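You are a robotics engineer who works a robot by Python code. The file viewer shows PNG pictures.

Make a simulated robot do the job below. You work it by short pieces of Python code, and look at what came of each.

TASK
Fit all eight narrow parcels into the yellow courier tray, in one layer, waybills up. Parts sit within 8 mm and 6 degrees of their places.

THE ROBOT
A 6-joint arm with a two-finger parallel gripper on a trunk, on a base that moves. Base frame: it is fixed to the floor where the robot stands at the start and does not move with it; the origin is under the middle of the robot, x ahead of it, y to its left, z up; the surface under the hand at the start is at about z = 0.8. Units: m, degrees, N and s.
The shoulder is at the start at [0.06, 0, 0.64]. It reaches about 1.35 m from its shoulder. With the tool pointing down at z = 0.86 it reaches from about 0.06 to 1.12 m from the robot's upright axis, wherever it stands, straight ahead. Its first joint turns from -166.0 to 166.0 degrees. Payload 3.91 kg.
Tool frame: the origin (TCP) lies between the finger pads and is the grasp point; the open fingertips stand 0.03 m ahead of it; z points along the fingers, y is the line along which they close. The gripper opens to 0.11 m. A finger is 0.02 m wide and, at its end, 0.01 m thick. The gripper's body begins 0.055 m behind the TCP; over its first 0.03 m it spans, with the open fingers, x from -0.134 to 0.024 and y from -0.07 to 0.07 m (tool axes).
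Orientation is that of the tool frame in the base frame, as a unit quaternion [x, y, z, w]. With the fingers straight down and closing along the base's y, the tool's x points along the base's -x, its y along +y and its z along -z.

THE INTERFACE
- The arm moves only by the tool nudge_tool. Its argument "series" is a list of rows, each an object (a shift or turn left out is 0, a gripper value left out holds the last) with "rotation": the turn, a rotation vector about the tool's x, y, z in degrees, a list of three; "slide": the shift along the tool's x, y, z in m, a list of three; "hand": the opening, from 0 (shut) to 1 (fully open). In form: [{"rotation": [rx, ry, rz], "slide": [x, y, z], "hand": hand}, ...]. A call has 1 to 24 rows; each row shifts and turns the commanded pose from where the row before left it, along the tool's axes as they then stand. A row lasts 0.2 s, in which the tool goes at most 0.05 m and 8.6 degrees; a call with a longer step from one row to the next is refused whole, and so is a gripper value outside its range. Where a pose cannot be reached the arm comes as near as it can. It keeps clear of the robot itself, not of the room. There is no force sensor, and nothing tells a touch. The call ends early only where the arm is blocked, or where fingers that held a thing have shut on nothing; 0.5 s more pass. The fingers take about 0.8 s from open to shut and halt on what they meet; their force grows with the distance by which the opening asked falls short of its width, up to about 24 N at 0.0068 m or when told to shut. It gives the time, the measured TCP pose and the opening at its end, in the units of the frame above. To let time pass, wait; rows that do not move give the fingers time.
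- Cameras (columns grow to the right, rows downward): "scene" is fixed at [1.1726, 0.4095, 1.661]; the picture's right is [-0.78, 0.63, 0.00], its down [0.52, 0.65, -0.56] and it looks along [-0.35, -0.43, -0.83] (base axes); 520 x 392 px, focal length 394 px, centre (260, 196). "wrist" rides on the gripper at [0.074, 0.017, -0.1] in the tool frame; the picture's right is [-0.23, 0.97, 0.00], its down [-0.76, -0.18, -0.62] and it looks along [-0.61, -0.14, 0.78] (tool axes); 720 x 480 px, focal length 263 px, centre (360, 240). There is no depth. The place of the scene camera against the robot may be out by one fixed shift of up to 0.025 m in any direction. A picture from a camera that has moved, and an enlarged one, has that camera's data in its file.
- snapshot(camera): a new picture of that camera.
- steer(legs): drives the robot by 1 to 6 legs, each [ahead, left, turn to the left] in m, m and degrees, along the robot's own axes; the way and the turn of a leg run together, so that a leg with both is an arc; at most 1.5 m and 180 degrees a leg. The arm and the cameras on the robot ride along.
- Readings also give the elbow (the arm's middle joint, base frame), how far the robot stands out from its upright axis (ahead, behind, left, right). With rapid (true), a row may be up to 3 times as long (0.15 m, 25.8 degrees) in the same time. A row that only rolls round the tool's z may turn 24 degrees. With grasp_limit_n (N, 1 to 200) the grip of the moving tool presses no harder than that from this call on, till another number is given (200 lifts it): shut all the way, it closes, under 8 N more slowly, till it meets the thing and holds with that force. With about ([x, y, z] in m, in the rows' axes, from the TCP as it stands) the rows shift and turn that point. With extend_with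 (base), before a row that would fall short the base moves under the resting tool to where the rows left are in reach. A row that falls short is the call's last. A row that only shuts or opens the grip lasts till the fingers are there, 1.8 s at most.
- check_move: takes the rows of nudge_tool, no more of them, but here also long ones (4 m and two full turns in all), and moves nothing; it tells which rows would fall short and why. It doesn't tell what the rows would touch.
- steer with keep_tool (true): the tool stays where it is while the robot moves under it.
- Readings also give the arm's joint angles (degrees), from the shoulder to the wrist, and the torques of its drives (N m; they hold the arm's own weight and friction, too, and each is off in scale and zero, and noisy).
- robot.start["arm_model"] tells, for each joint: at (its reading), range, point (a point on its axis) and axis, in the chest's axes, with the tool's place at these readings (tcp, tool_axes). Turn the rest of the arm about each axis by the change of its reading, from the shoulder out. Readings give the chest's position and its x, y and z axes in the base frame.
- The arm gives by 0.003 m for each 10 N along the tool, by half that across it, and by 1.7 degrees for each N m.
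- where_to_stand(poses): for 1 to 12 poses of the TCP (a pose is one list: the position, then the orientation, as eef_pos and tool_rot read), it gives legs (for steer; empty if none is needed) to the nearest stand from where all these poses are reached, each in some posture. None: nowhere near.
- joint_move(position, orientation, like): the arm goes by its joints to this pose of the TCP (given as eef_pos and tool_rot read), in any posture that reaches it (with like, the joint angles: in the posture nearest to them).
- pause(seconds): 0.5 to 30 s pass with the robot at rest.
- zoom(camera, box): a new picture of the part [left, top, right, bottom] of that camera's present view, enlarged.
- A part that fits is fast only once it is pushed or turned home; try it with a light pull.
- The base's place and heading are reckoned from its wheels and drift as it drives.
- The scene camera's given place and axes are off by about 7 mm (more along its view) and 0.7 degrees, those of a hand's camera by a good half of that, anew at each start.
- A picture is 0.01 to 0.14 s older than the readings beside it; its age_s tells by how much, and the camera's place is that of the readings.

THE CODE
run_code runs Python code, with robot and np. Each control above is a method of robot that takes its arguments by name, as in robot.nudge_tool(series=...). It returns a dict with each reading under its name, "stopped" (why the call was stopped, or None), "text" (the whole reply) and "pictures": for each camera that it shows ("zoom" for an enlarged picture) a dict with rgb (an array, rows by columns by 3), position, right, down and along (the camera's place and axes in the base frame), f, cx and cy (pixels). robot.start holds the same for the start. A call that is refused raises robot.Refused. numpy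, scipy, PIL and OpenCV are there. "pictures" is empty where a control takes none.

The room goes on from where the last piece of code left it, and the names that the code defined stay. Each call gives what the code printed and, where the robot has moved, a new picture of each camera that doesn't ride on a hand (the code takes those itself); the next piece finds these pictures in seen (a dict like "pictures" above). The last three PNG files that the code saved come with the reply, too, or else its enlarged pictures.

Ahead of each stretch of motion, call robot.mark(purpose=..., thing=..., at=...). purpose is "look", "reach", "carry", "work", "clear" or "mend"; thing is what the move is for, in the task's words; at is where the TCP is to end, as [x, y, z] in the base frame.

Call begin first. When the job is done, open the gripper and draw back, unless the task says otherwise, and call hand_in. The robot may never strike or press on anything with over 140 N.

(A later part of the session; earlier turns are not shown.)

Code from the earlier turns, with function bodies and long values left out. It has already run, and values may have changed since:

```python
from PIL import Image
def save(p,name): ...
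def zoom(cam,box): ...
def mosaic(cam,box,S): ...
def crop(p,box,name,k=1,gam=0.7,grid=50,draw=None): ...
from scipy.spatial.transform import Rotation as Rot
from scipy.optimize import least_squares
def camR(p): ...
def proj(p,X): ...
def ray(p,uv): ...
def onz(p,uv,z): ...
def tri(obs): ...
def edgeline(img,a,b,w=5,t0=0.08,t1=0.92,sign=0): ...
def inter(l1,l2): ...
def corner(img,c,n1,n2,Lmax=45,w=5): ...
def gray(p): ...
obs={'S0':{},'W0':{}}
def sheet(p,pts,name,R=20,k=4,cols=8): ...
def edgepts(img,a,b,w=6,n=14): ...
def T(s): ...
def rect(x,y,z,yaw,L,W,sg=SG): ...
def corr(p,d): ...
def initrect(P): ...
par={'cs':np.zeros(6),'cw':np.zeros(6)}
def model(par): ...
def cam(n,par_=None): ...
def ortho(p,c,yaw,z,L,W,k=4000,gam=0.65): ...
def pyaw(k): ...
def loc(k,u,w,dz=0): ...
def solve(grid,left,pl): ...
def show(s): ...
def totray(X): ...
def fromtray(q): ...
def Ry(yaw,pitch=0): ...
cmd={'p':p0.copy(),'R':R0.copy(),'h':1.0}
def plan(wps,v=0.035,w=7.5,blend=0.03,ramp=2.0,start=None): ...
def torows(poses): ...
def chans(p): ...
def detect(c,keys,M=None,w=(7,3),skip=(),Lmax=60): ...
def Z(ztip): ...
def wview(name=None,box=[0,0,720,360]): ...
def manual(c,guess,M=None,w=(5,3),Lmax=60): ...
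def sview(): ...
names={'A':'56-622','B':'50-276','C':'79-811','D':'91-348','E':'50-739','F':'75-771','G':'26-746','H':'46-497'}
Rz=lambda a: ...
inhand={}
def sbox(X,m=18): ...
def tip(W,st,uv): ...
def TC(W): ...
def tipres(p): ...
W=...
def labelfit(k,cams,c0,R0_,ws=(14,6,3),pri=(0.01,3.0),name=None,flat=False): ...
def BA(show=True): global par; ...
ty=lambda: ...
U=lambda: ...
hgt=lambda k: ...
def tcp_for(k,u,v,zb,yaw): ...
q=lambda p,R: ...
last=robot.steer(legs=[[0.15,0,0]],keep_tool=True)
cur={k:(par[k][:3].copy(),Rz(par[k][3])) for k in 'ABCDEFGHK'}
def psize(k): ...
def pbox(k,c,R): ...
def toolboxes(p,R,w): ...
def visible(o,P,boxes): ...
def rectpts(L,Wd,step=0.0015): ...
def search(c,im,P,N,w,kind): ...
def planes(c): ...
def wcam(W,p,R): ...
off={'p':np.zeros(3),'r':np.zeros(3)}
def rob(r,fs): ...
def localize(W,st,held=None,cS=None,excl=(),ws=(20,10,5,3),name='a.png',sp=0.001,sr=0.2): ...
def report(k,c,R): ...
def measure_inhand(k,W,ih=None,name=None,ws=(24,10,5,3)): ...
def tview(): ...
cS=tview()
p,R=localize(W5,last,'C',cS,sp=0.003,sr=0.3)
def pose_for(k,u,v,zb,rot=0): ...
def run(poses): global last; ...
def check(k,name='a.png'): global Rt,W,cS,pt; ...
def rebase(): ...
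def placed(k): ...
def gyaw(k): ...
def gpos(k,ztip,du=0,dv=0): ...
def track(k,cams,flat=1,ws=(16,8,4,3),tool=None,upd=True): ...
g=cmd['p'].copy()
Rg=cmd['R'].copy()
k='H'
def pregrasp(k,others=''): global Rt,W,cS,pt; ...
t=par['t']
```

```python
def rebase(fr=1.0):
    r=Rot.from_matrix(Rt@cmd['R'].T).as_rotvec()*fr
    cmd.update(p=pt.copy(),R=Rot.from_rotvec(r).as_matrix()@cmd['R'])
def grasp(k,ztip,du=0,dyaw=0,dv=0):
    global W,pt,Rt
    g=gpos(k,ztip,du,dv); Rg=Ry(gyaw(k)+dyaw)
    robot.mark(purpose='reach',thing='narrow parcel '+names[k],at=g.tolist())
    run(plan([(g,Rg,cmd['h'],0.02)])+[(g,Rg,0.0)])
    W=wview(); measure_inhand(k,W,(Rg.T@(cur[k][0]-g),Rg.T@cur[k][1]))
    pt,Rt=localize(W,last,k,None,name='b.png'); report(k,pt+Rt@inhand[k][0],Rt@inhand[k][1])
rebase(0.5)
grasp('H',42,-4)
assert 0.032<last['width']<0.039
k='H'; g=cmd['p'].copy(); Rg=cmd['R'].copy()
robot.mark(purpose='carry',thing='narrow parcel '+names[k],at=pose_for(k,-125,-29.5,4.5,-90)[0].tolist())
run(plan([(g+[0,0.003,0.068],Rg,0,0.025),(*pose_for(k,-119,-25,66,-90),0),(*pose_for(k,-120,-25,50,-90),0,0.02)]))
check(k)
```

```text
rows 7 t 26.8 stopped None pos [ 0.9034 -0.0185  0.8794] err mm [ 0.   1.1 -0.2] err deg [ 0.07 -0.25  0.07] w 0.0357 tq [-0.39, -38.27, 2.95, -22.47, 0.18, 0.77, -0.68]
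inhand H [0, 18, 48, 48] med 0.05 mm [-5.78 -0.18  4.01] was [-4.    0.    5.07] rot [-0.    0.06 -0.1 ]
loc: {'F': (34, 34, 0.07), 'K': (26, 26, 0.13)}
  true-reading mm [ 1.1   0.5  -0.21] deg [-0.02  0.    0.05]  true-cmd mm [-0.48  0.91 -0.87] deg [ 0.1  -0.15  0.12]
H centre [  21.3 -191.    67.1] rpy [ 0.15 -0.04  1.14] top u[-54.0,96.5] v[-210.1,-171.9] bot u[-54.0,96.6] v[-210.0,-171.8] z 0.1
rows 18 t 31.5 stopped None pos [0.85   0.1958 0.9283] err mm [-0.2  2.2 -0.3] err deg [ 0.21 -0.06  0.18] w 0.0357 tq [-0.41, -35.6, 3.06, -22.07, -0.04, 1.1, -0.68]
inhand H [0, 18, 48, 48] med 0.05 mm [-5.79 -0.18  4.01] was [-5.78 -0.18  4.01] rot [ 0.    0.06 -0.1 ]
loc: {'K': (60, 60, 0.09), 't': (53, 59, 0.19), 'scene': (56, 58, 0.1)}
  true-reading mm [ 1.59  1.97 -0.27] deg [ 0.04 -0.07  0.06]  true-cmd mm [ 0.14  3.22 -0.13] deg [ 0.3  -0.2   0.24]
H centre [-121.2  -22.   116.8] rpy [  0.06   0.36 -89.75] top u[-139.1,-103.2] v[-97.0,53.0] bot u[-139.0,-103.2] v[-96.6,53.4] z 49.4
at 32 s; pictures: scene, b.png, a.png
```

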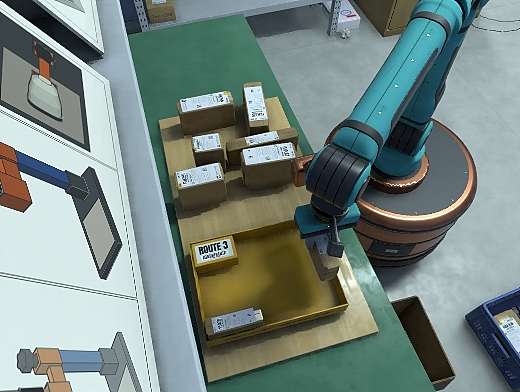

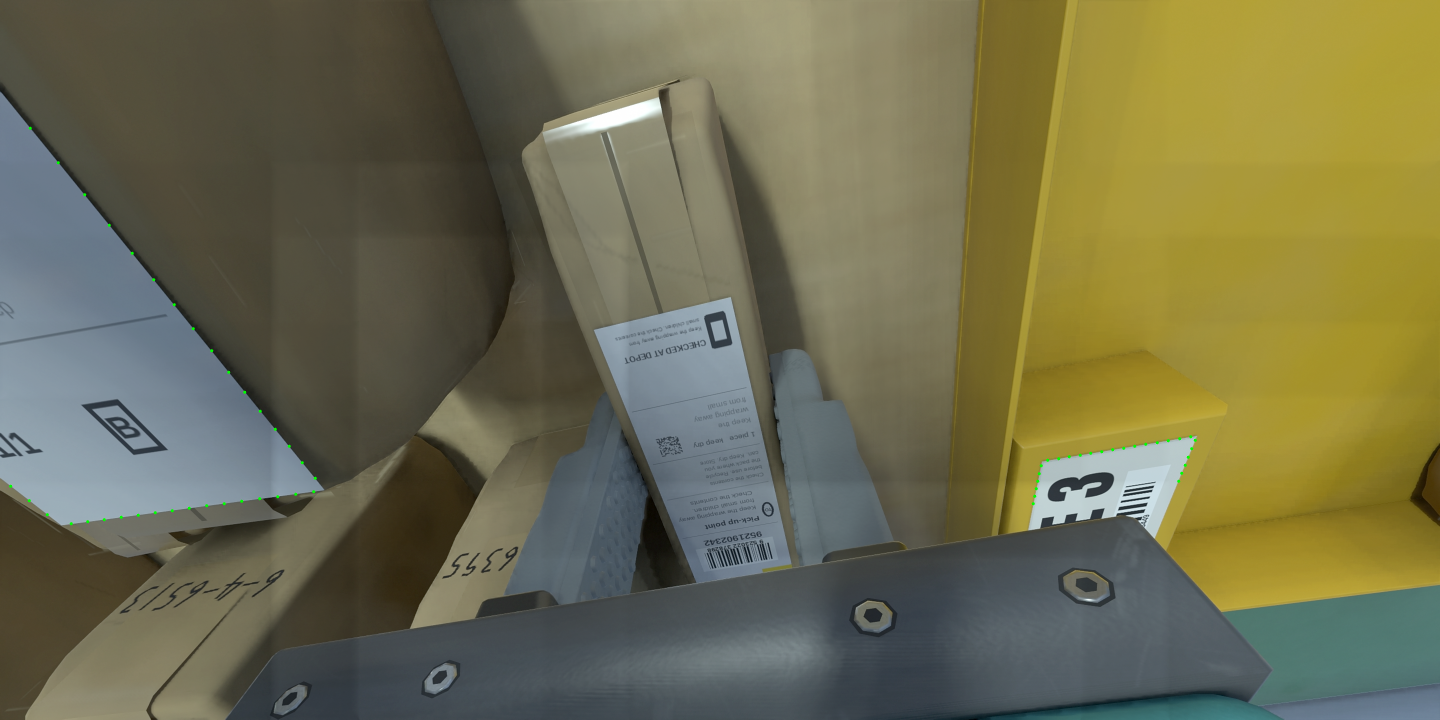

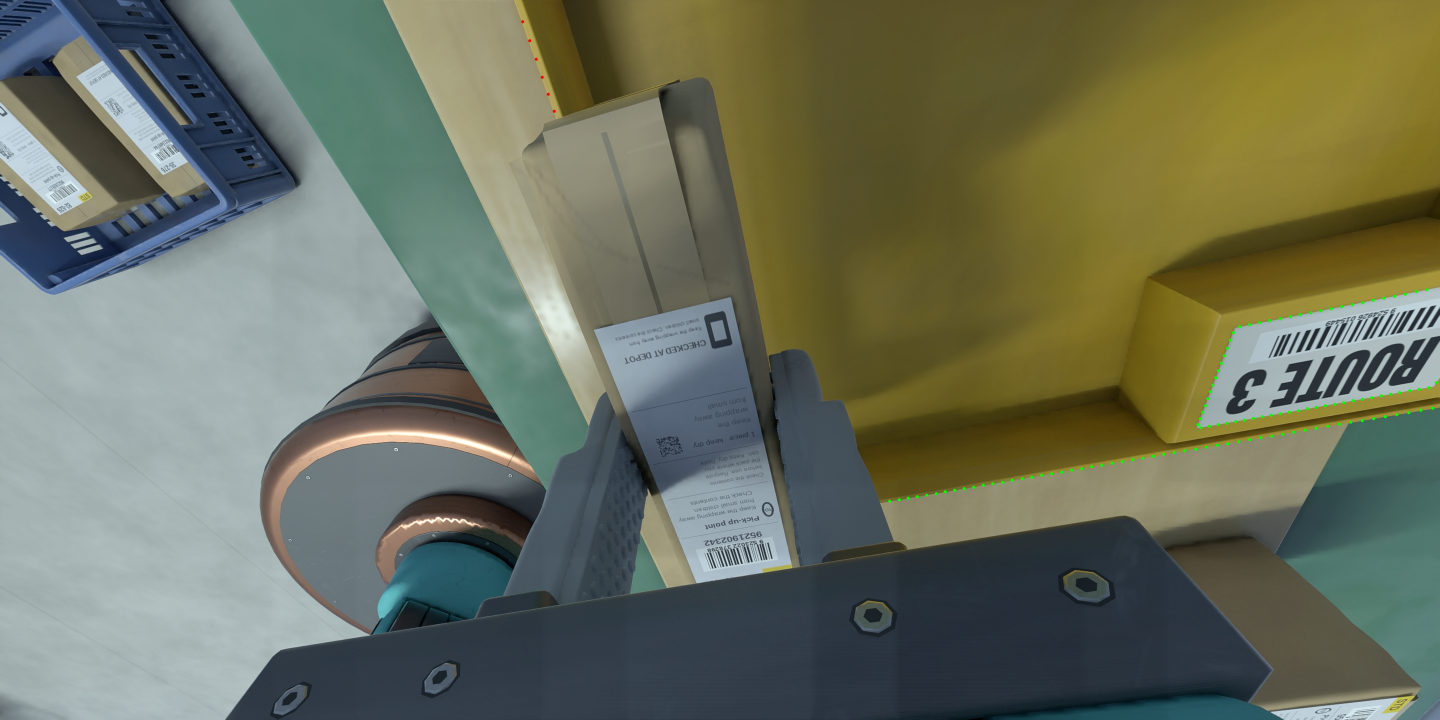

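```python
rebase(0.7)
run(plan([(*pose_for(k,-122,-25,20,-90),0,0.015),(*pose_for(k,-124.9,-29.2,9,-90),0,0.008),(*pose_for(k,-124.9,-29.2,4.4,-90),0,0.005)],ramp=1.5))
check(k)
```

```text
rows 6 t 33.1 stopped None pos [0.8418 0.191  0.8846] err mm [-2.2 -0.8  1.6] err deg [-0.13  0.26 -0.32] w 0.0357 tq [-0.81, -35.26, 3.27, -21.77, 0.0, 0.86, -0.64]
inhand H [0, 18, 48, 48] med 0.06 mm [-5.79 -0.18  4.  ] was [-5.79 -0.18  4.01] rot [-0.    0.07 -0.1 ]
loc: {'K': (27, 27, 0.07), 't': (7, 13, 0.49), 'scene': (55, 59, 0.13)}
  true-reading mm [2.32 1.36 0.37] deg [-0.03 -0.22  0.11]  true-cmd mm [-0.26 -1.19  0.97] deg [-0.15 -0.02 -0.21]
H centre [-124.7  -30.4   72.3] rpy [  0.08  -0.12 -90.21] top u[-142.5,-106.8] v[-105.4,44.6] bot u[-142.5,-106.7] v[-105.5,44.4] z 5.2
at 33 s; pictures: scene, a.png
```

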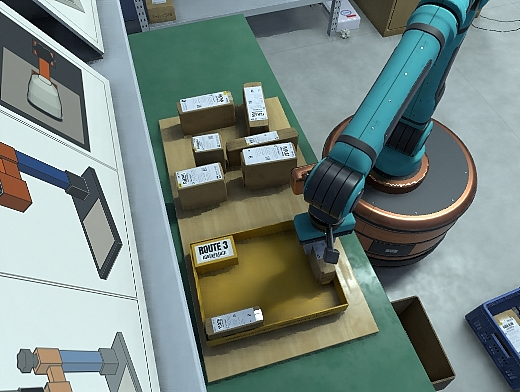

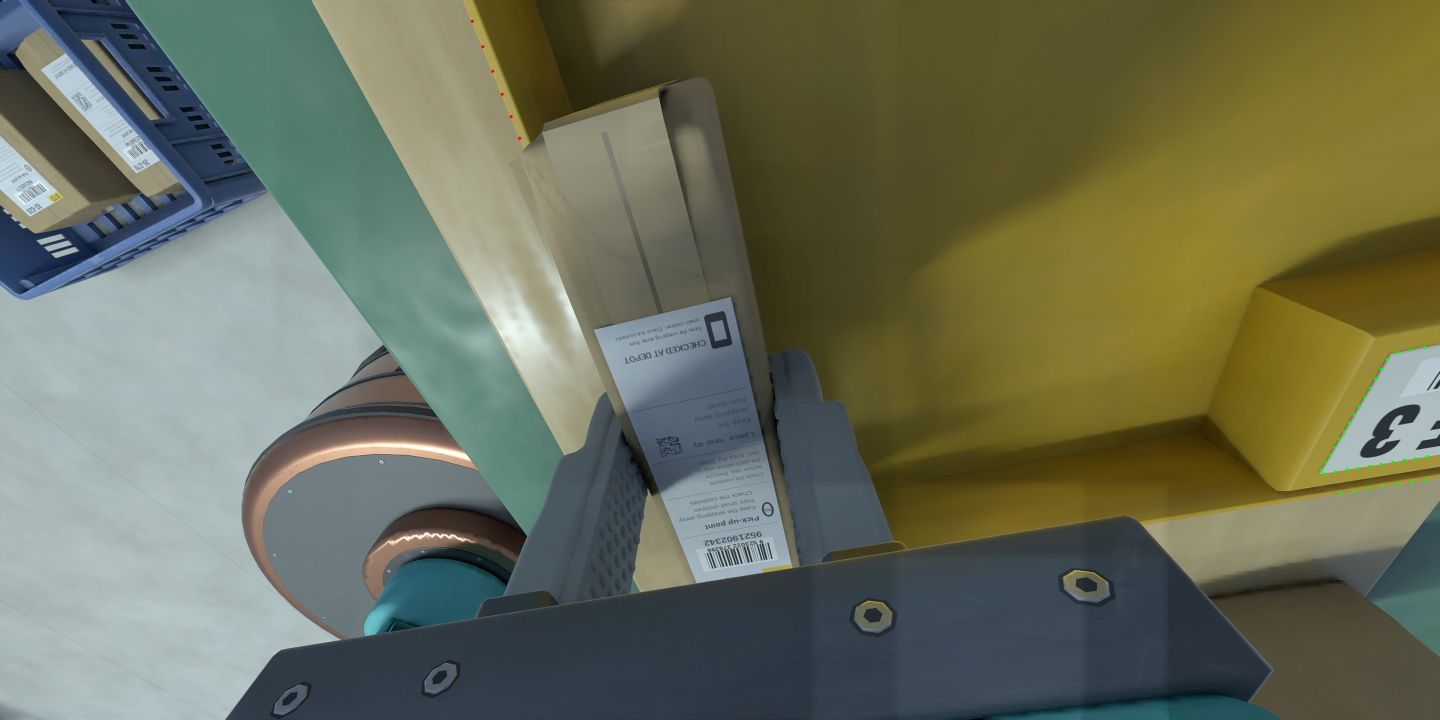

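```python
def release(k,h,up):
    placed(k); rebase(0.5)
    g=cmd['p'].copy(); Rg=cmd['R'].copy()
    robot.mark(purpose='clear',thing='narrow parcel '+names[k],at=(g+[0,0,up]).tolist())
    cmd['h']=h
    run([(g,Rg,h)]+plan([(g+[0,0,up],Rg,h,0.02)],ramp=1.0))
off['p']=np.array([0.0016,0.0012,0.0003])
release('H',0.5,0.038)
k='B'; Rb=Ry(gyaw(k)-90)
robot.mark(purpose='reach',thing='narrow parcel '+names[k],at=gpos(k,52).tolist())
run(plan([(fromtray([-118,-110,160]),cmd['R'],0.55),(gpos(k,128,0,35),Rb,0.64,0.042),(gpos(k,100),Rb,0.64,0.025)]))
pregrasp('B','HC')
t=par['t']; Image.fromarray(ortho(cS,t,t[3],t[2],0.33,0.26,k=3000)).save('b.png')
```

```text
rows 4 t 35.1 stopped None pos [0.8437 0.1902 0.9211] err mm [ 0.2 -0.2 -1. ] err deg [-0.12  0.37 -0.22] w 0.0549 tq [-0.52, -34.04, 3.04, -21.88, 0.09, 1.13, -0.66]
rows 15 t 39.2 stopped None pos [ 0.6896 -0.2183  0.9366] err mm [-0.7  1.  -1.2] err deg [ 0.1   0.06 -0.07] w 0.0698 tq [-0.98, -20.97, 3.18, -21.53, -0.06, 0.78, -0.61]
loc: {'A': (82, 82, 0.13), 'B': (114, 114, 0.09)}
  true-reading mm [0.95 0.25 0.22] deg [-0.12  0.05  0.03]  true-cmd mm [-1.09  0.06 -1.42] deg [-0.05  0.13 -0.02]
track B [[84, 84, 31, 31], [84, 84, 31, 31]] moved mm [-0. -0. -0.] deg [-0.    0.    0.01]
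B centre [ -95.8 -461.1   80.6] rpy [-0.   -0.   -6.57] top u[-132.4,-59.1] v[-548.1,-374.0] bot u[-132.4,-59.1] v[-548.1,-374.0] z -0.0
track H [[12, 18, 52, 55], [0, 0, 0, 0]] moved mm [ 0.58  0.31 -0.28] deg [ 0.   -0.   -0.02]
H centre [-124.3  -29.9   72. ] rpy [  0.     0.   -90.23] top u[-142.2,-106.4] v[-104.9,45.1] bot u[-142.2,-106.4] v[-104.9,45.1] z 5.1
track C [[18, 4, 55, 55], [0, 0, 0, 0]] moved mm [-0.01 -0.02 -0.08] deg [ 0. -0. -0.]
C centre [86.6 87.5 65.2] rpy [0.   0.   0.07] top u[30.8,142.5] v[69.8,105.2] bot u[30.8,142.5] v[69.8,105.2] z 4.7
at 39 s; pictures: scene, a.png, b.png
```

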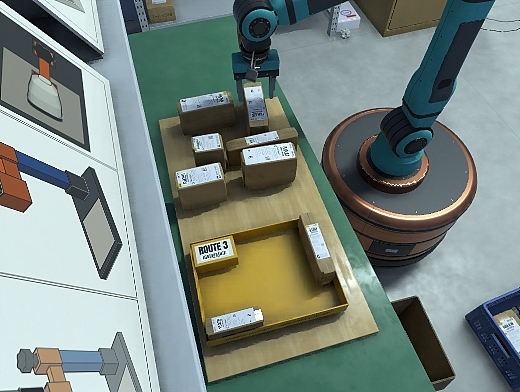

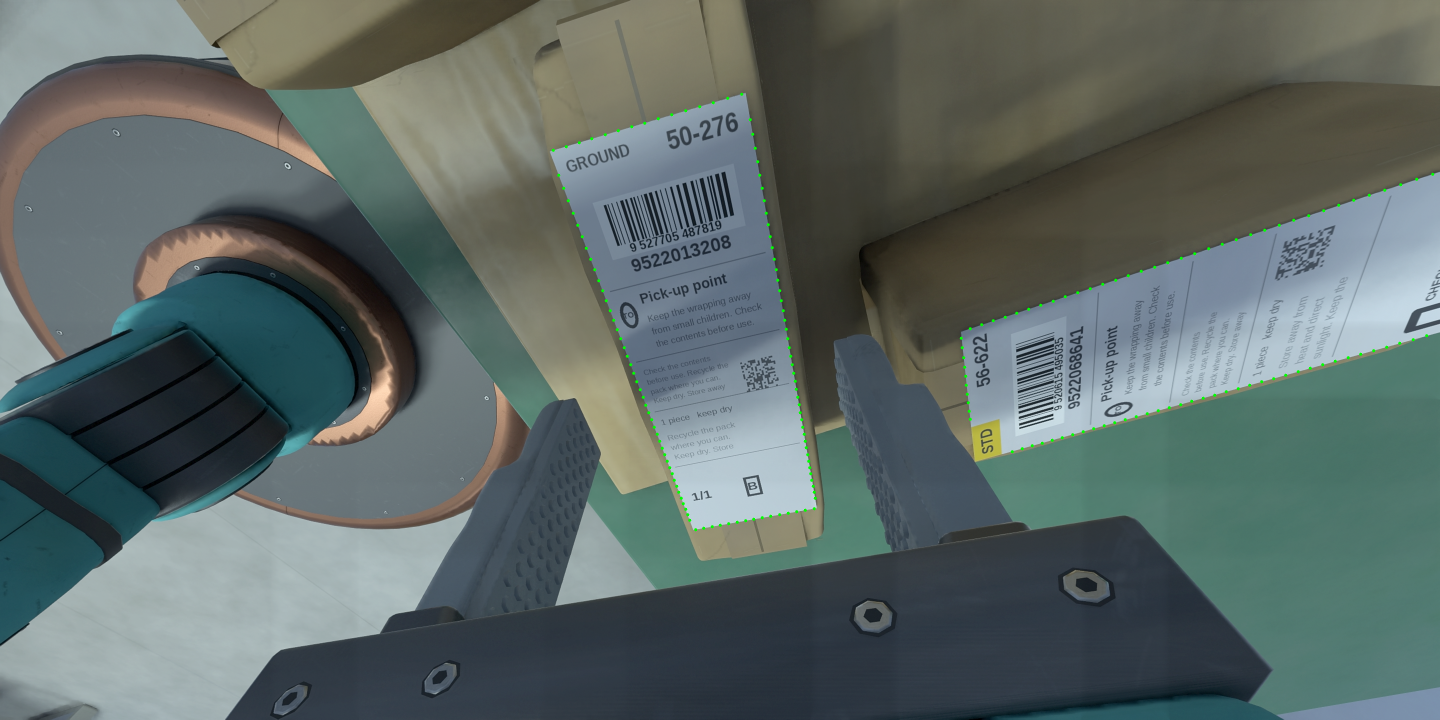

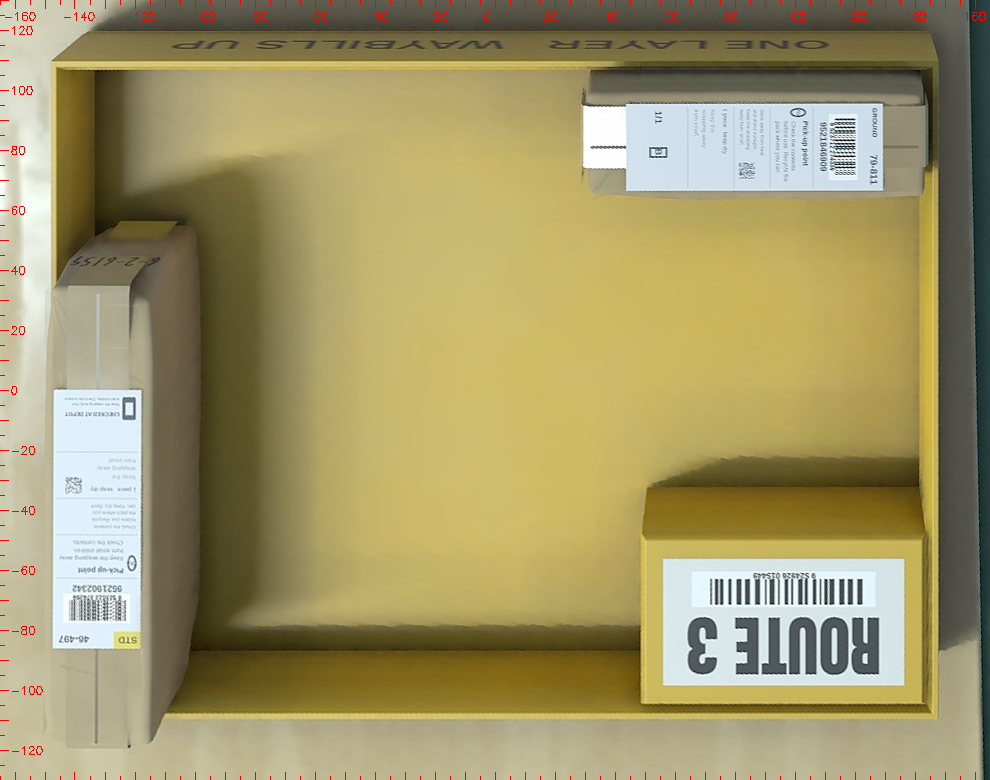

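```python
rebase(0.5)
grasp('B',54,0,-90)
assert 0.050<last['width']<0.058
k='B'; g=cmd['p'].copy(); Rg=cmd['R'].copy()
robot.mark(purpose='carry',thing='narrow parcel '+names[k],at=pose_for(k,-57.3,77.2,4.7,90)[0].tolist())
ps=plan([(g+[0,0,0.13],Rg,0,0.03),(*pose_for(k,-58,60,122,90),0,0.042),(*pose_for(k,-56.6,75.3,79,90),0,0.02)])
print(np.round(totray(np.array([p[0] for p in ps]))).tolist())
run(ps)
check(k)
```

```text
rows 6 t 41.5 stopped None pos [ 0.6896 -0.219   0.8924] err mm [-0.7  0.3  0.6] err deg [ 0.14  0.21 -0.09] w 0.0547 tq [-0.7, -20.59, 3.1, -21.32, 0.41, 0.81, -0.85]
inhand B [68, 68, 31, 0] med 0.07 mm [ 0.17 -0.21  3.95] was [0.   0.   3.36] rot [ 0.   -0.02  0.03]
loc: {'A': (37, 37, 0.05)}
  true-reading mm [0.32 0.84 0.21] deg [ 0.07 -0.05  0.11]  true-cmd mm [-0.67 -0.04  0.77] deg [0.16 0.1  0.04]
B centre [ -96.5 -461.2   80.8] rpy [ 0.06  0.17 -6.5 ] top u[-133.1,-60.0] v[-548.2,-374.2] bot u[-133.3,-60.2] v[-548.1,-374.1] z 0.0
[[-96.0, -461.0, 91.0], [-96.0, -461.0, 113.0], [-96.0, -461.0, 142.0], [-96.0, -461.0, 172.0], [-96.0, -458.0, 199.0], [-94.0, -437.0, 212.0], [-91.0, -400.0, 213.0], [-88.0, -360.0, 213.0], [-86.0, -321.0, 212.0], [-83.0, -281.0, 211.0], [-80.0, -242.0, 211.0], [-77.0, -202.0, 210.0], [-74.0, -163.0, 210.0], [-71.0, -124.0, 209.0], [-68.0, -84.0, 209.0], [-65.0, -45.0, 208.0], [-63.0, -5.0, 208.0], [-60.0, 33.0, 206.0], [-58.0, 59.0, 198.0], [-57.0, 69.0, 182.0], [-57.0, 74.0, 168.0], [-56.0, 76.0, 164.0]]
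rows 22 t 47.2 stopped None pos [0.9479 0.2524 0.9726] err mm [ 1.2 -1.3  1.2] err deg [ 0.06 -0.27 -0.08] w 0.0547 tq [-1.32, -46.74, 3.13, -23.45, 0.02, 0.58, -0.6]
inhand B [68, 68, 31, 0] med 0.04 mm [ 0.2  -0.21  3.95] was [ 0.17 -0.21  3.95] rot [ 0.   -0.02  0.02]
loc: {'D': (22, 22, 0.14), 'F': (13, 13, 0.54), 'G': (22, 22, 0.56), 'H': (50, 58, 0.57), 't': (70, 71, 0.14), 'scene': (64, 65, 0.06)}
  true-reading mm [1.03 0.65 0.87] deg [ 0.09 -0.07  0.01]  true-cmd mm [ 1.57 -1.44  2.36] deg [ 0.23 -0.31 -0.09]
B centre [-54.6  74.7 162. ] rpy [-0.19 -0.34 89.9 ] top u[-139.1,29.9] v[47.3,102.0] bot u[-138.9,30.2] v[47.8,102.4] z 80.9
at 47 s; pictures: scene, b.png, a.png
```

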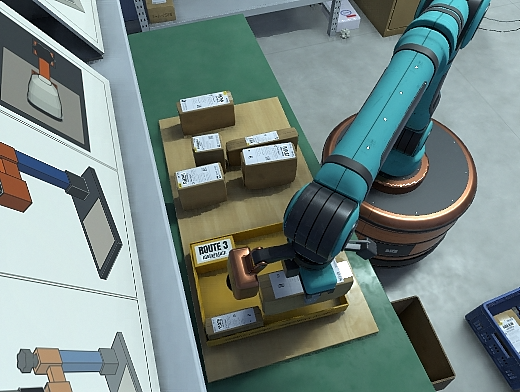

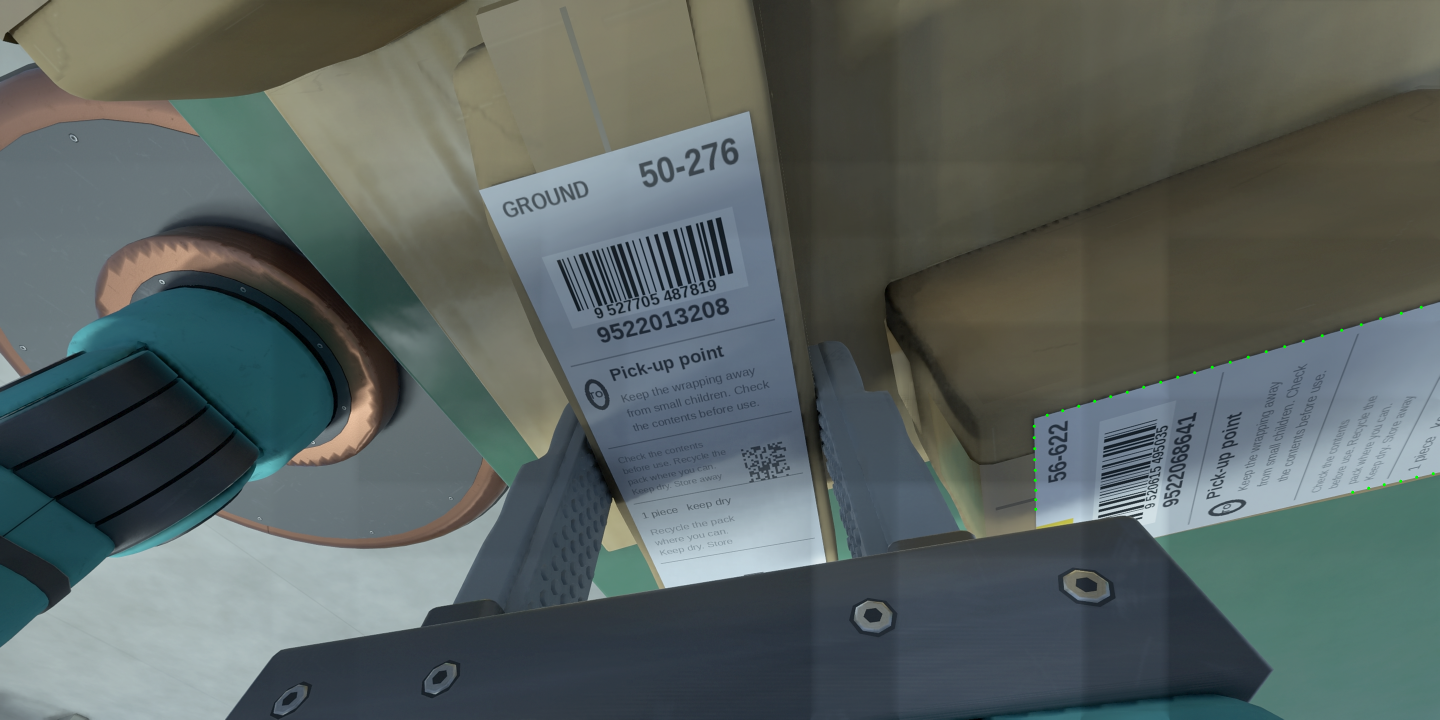

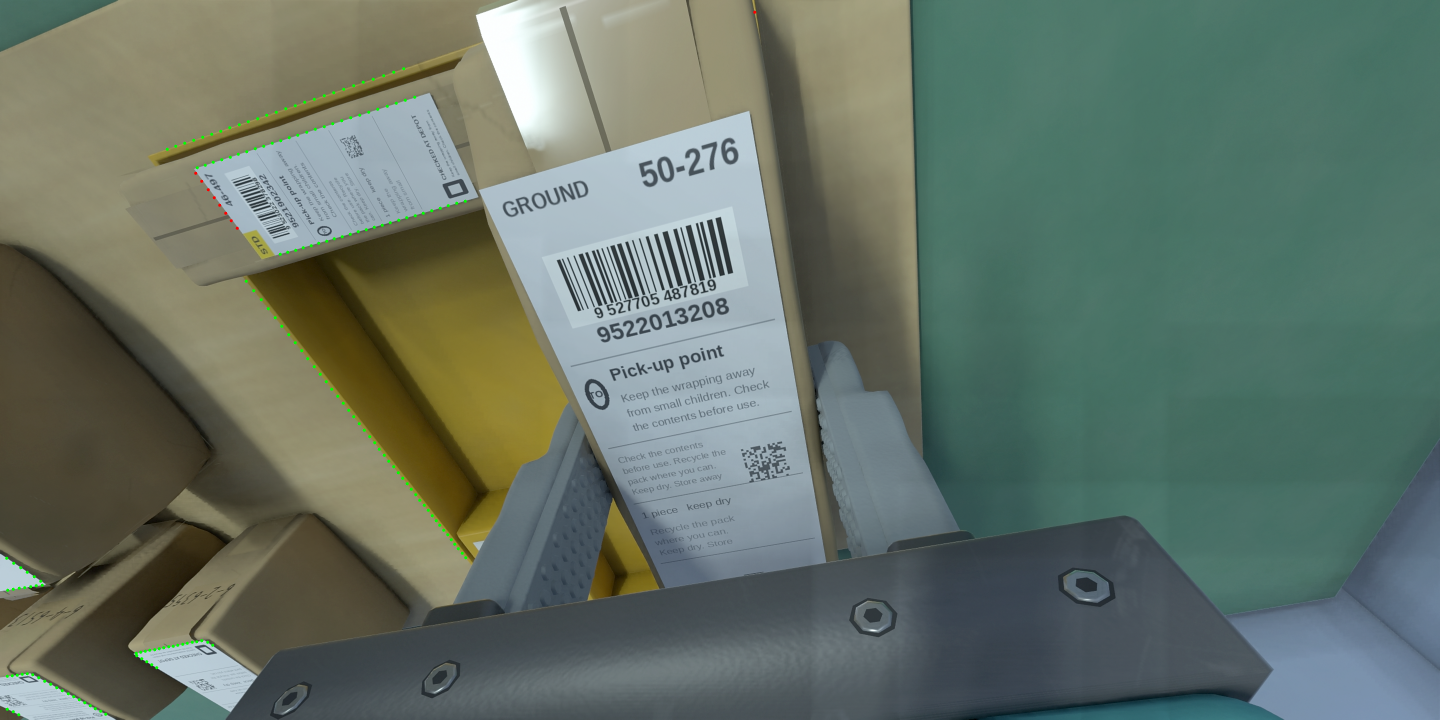

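```python
ZF=4.7
def setfloor(k):
    c=cur[k][0].copy(); c[2]=par['t'][6]+(hgt(k)+ZF)/1000; cur[k]=(c,cur[k][1])
setfloor('H'); track('H',[wcam(W,pt,Rt)],flat=2,tool=(pt,Rt),ws=(6,3))
rebase(0.7)
run(plan([(*pose_for(k,-56.6,75.4,74,90),0,0.008),(*pose_for(k,-56.5,75.4,35,90),0,0.011),(*pose_for(k,-56.8,76.2,12,90),0,0.011)],ramp=1.5))
check(k)
```

```text
track H [[13, 18, 52, 55]] moved mm [-0.02 -0.08 -0.  ] deg [ 0.   -0.   -0.05]
H centre [-124.2  -30.    71.6] rpy [  0.     0.   -90.28] top u[-142.2,-106.3] v[-105.0,45.1] bot u[-142.2,-106.3] v[-105.0,45.1] z 4.7
rows 9 t 49.4 stopped None pos [0.9471 0.2554 0.904 ] err mm [ 0.2  0.8 -0.4] err deg [-0.21  0.14 -0.2 ] w 0.0547 tq [-0.71, -47.33, 3.22, -23.28, 0.02, 0.6, -0.65]
inhand B [68, 68, 31, 0] med 0.05 mm [ 0.2  -0.21  3.95] was [ 0.2  -0.21  3.95] rot [ 0.   -0.02  0.01]
loc: {'H': (56, 63, 0.87), 't': (88, 88, 0.14), 'scene': (41, 41, 0.09)}
  true-reading mm [ 1.34  0.04 -0.25] deg [-0.13  0.    0.12]  true-cmd mm [-0.29 -0.1  -1.11] deg [-0.31  0.12 -0.09]
B centre [-57.   76.   91.5] rpy [-0.02  0.33 89.91] top u[-141.5,27.5] v[48.7,103.3] bot u[-141.5,27.5] v[48.2,102.8] z 10.7
at 49 s; pictures: scene, a.png
```

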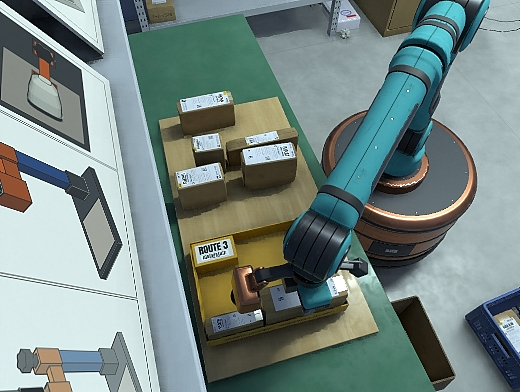

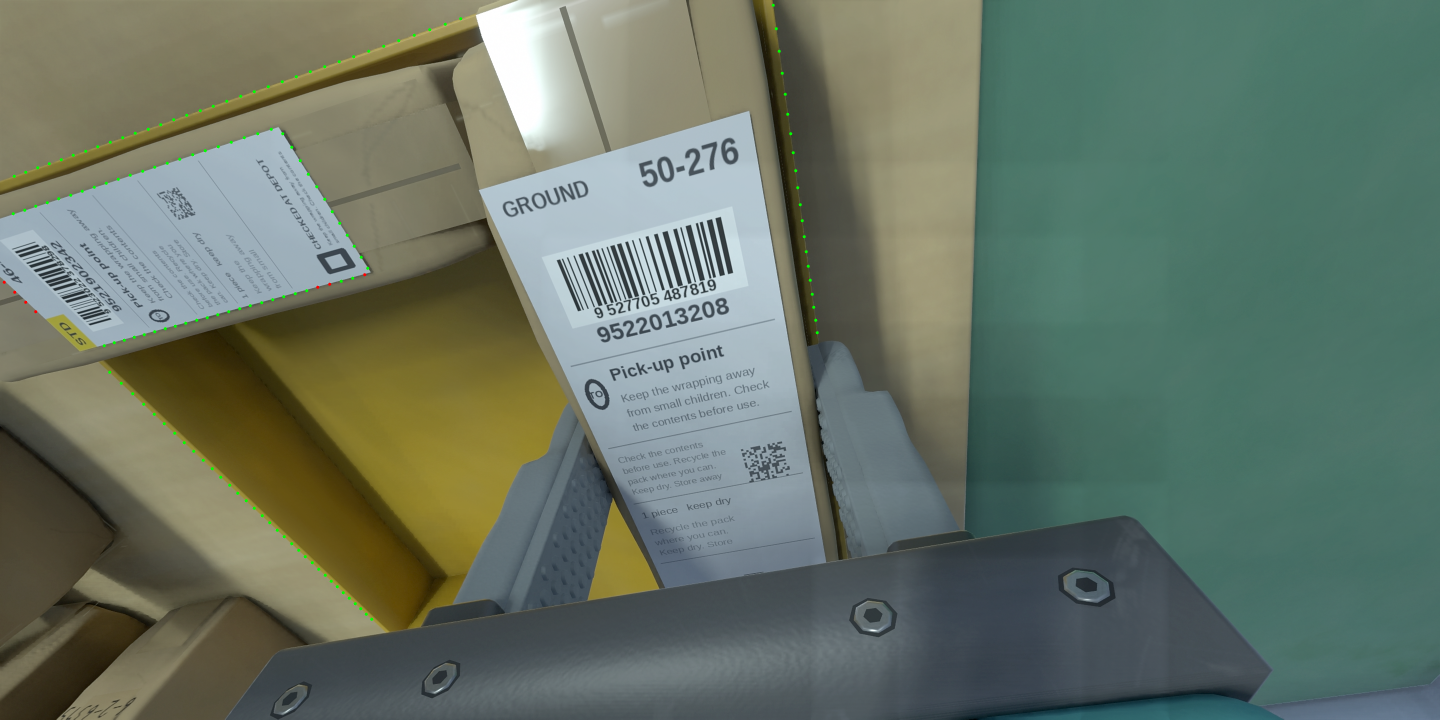

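```python
rebase(0.7)
run(plan([(*pose_for(k,-57.6,77.5,8,90),0,0.004),(*pose_for(k,-57.6,77.5,4.3,90),0,0.004)],ramp=1.0))
check(k)
```

```text
rows 3 t 50.5 stopped None pos [0.946  0.2566 0.8978] err mm [-0.7  0.5  1.1] err deg [ 0.18  0.29 -0.2 ] w 0.0547 tq [-0.15, -46.87, 3.11, -22.69, -0.08, 0.86, -0.62]
inhand B [68, 68, 31, 0] med 0.04 mm [ 0.2  -0.21  3.95] was [ 0.2  -0.21  3.95] rot [ 0.   -0.03  0.02]
loc: {'H': (37, 57, 0.64), 't': (85, 85, 0.2), 'scene': (61, 62, 0.1)}
  true-reading mm [ 1.74  1.31 -0.71] deg [0.07 0.08 0.16]  true-cmd mm [-0.2   0.22  0.52] deg [ 0.27  0.38 -0.01]
B centre [-57.9  77.6  85.5] rpy [ 0.45 -0.09 89.99] top u[-142.4,26.6] v[50.5,104.8] bot u[-143.0,25.9] v[50.6,104.9] z 4.1
at 51 s; pictures: scene, a.png
```

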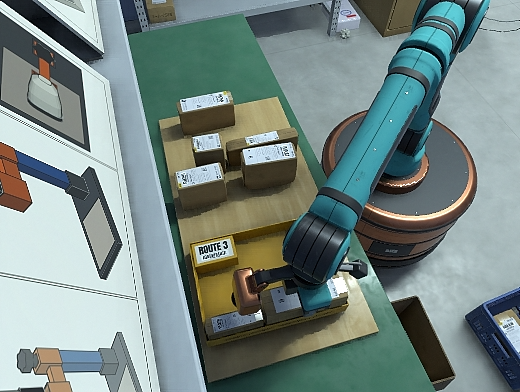

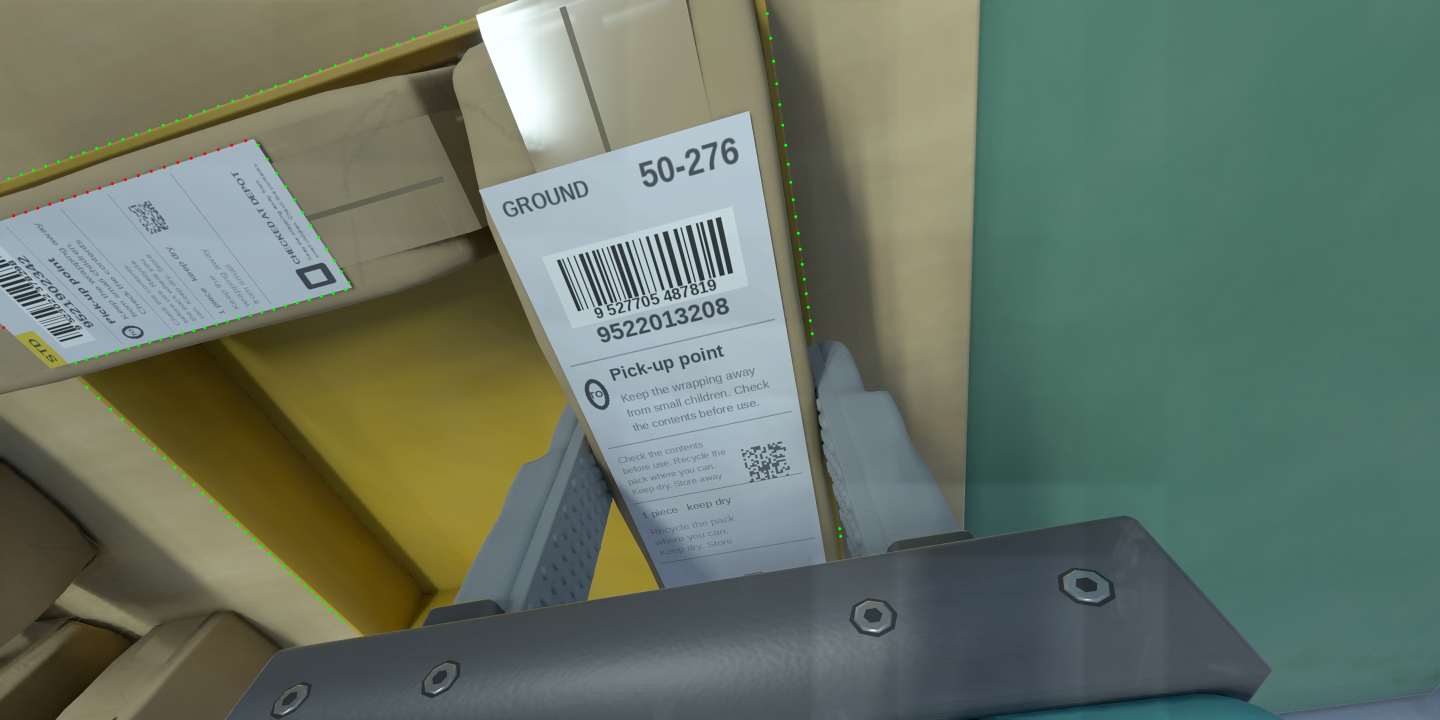

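```python
release('B',0.64,0.042)
k='E'; Rb=Ry(gyaw(k))
robot.mark(purpose='reach',thing='narrow parcel '+names[k],at=gpos(k,50).tolist())
run(plan([(fromtray([-62,10,158]),cmd['R'],0.6),(gpos(k,128,0,8),Rb,0.48,0.042),(gpos(k,108),Rb,0.48,0.02)]))
def pregrasp(k,others=''):
    global W,cS,pt,Rt
    W=wview(); cS=corr(sview(),par['cs'])
    pt,Rt=localize(W,last,None,None,excl=others)
    for j in others: setfloor(j)
    for j in k+others: track(j,[cS,wcam(W,pt,Rt)],tool=(pt,Rt),flat=2)
    t=par['t']; Image.fromarray(ortho(cS,t,t[3],t[2]+0.03,0.33,0.26,k=3000)).save('b.png')
pregrasp('E','BHC')
```

```text
rows 5 t 52.2 stopped None pos [0.9459 0.2565 0.9387] err mm [-0.6  0.2 -0.5] err deg [ 0.04  0.1  -0.19] w 0.0708 tq [-0.49, -45.15, 3.17, -22.29, 0.13, 0.81, -0.68]
rows 14 t 56.1 stopped None pos [ 0.7511 -0.1157  0.9444] err mm [-0.2  0.3 -1.4] err deg [-0.18  0.27 -0.1 ] w 0.0528 tq [-0.96, -23.46, 3.03, -21.63, 0.07, 0.52, -0.63]
loc: {'A': (22, 22, 0.23), 'E': (72, 72, 0.16), 'F': (81, 81, 0.13), 'K': (17, 17, 0.28)}
  true-reading mm [0.19 0.31 0.82] deg [ 0.11 -0.05  0.04]  true-cmd mm [-0.95 -0.73 -1.02] deg [-0.02  0.18 -0.05]
track E [[13, 18, 52, 10], [13, 18, 52, 55]] moved mm [-0.    0.01 -0.  ] deg [0.   0.   0.01]
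E centre [ -82.6 -341.8   72.9] rpy [0.   0.   1.07] top u[-177.0,11.7] v[-361.1,-322.4] bot u[-177.0,11.7] v[-361.1,-322.4] z -0.0
track B [[84, 84, 12, 31], [0, 0, 0, 0]] moved mm [-0.68  0.18 -0.  ] deg [ 0.   -0.    0.01]
B centre [-58.6  77.5  85.3] rpy [-0.   -0.   89.99] top u[-143.1,25.9] v[50.3,104.7] bot u[-143.1,25.9] v[50.3,104.7] z 4.7
track H [[12, 18, 52, 55], [0, 0, 0, 0]] moved mm [-0.12  0.1  -0.  ] deg [-0.   -0.    0.04]
H centre [-124.4  -29.9   71.6] rpy [  0.    -0.   -90.24] top u[-142.3,-106.5] v[-104.9,45.1] bot u[-142.3,-106.5] v[-104.9,45.1] z 4.7
track C [[18, 5, 55, 55], [0, 0, 0, 0]] moved mm [ 0.06  0.03 -0.  ] deg [ 0.   -0.   -0.02]
C centre [86.7 87.6 65.2] rpy [ 0.   -0.    0.05] top u[30.8,142.5] v[69.9,105.2] bot u[30.8,142.5] v[69.9,105.2] z 4.7
at 56 s; pictures: scene, a.png, b.png
```

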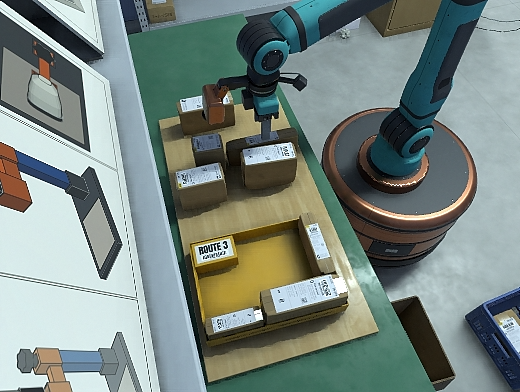

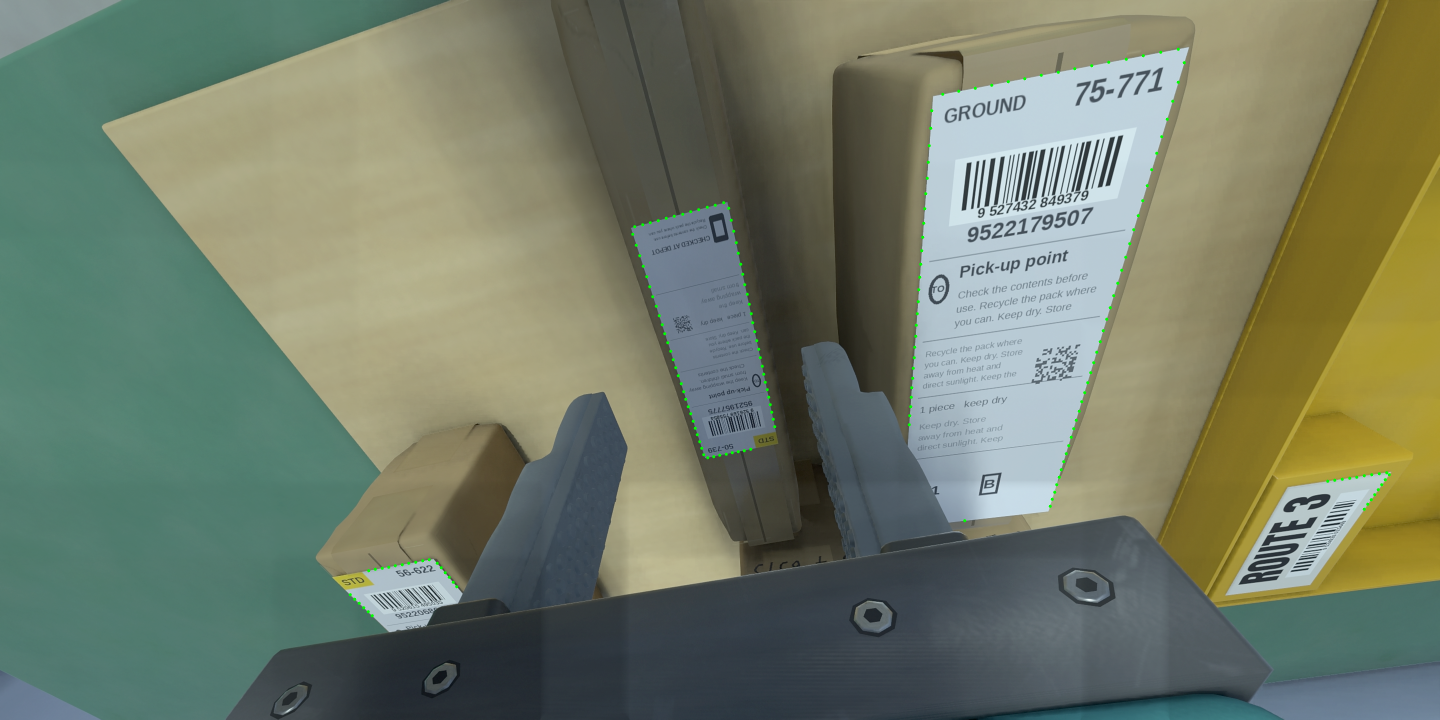

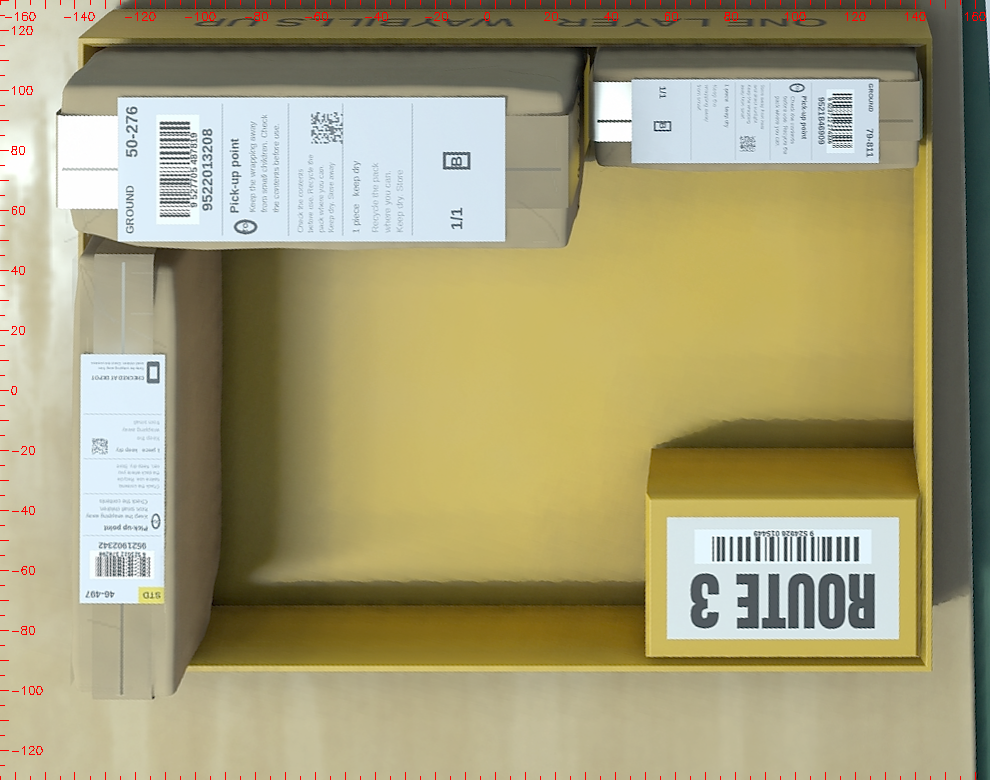

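```python
rebase(0.5)
grasp('E',52)
assert 0.032<last['width']<0.039
k='E'; g=cmd['p'].copy(); Rg=cmd['R'].copy()
robot.mark(purpose='carry',thing='narrow parcel '+names[k],at=pose_for(k,-11,-27.6,4.7)[0].tolist())
ps=plan([(g+[-0.005,0.0,0.135],Rg,0,0.028),(*pose_for(k,-55,-200,128),0,0.04),(*pose_for(k,-1,-26,95),0,0.04),(*pose_for(k,-3,-23,13),0,0.02)])
print(np.round(totray(np.array([p[0] for p in ps]))).tolist())
run(ps)
check(k)
```

```text
rows 6 t 58.4 stopped None pos [ 0.7518 -0.1142  0.8905] err mm [0.5 1.8 0.7] err deg [ 0.    0.   -0.11] w 0.0355 tq [-1.17, -23.14, 3.27, -21.66, 0.23, 0.63, -0.65]
inhand E [13, 18, 52, 55] med 0.05 mm [-0.3  -0.18  9.64] was [0.  0.  9.1] rot [ 0.   -0.15  0.04]
loc: {'F': (13, 13, 0.09)}
  true-reading mm [1.39 1.89 0.79] deg [ 0.05 -0.12  0.05]  true-cmd mm [1.04 2.62 1.23] deg [ 0.14 -0.04 -0.03]
E centre [ -82.5 -339.1   73.6] rpy [ 0.15 -0.14  1.07] top u[-176.8,11.9] v[-358.5,-319.8] bot u[-176.6,12.1] v[-358.3,-319.6] z 0.4
[[-83.0, -342.0, 89.0], [-84.0, -342.0, 109.0], [-84.0, -343.0, 136.0], [-85.0, -343.0, 162.0], [-86.0, -343.0, 189.0], [-85.0, -335.0, 209.0], [-79.0, -308.0, 215.0], [-71.0, -270.0, 214.0], [-63.0, -233.0, 212.0], [-53.0, -196.0, 209.0], [-43.0, -160.0, 203.0], [-32.0, -124.0, 196.0], [-20.0, -88.0, 189.0], [-10.0, -52.0, 182.0], [-3.0, -30.0, 171.0], [-2.0, -25.0, 153.0], [-2.0, -24.0, 134.0], [-3.0, -24.0, 115.0], [-3.0, -23.0, 100.0], [-3.0, -23.0, 96.0]]
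rows 20 t 63.6 stopped None pos [0.9534 0.1447 0.9041] err mm [-1.3  2.5  0.7] err deg [ 0.05 -0.16 -0.04] w 0.0355 tq [-0.46, -43.44, 3.21, -22.89, -0.06, 0.79, -0.67]
inhand E [13, 18, 52, 55] med 0.06 mm [-0.33 -0.18  9.65] was [-0.3  -0.18  9.64] rot [-0.   -0.16  0.04]
loc: {'B': (59, 59, 0.1), 'C': (22, 22, 0.05), 'G': (16, 16, 0.13), 'K': (11, 11, 0.36), 't': (39, 39, 0.07), 'scene': (30, 30, 0.14)}
  true-reading mm [2.08 0.03 0.83] deg [ 0.02 -0.05  0.13]  true-cmd mm [-0.02  0.94  1.15] deg [ 0.09 -0.2   0.1 ]
E centre [ -3.4 -22.1  87. ] rpy [ 0.16 -0.15  0.1 ] top u[-97.4,90.7] v[-39.9,-4.4] bot u[-97.2,90.9] v[-39.7,-4.2] z 13.8
at 64 s; pictures: scene, b.png, a.png
```

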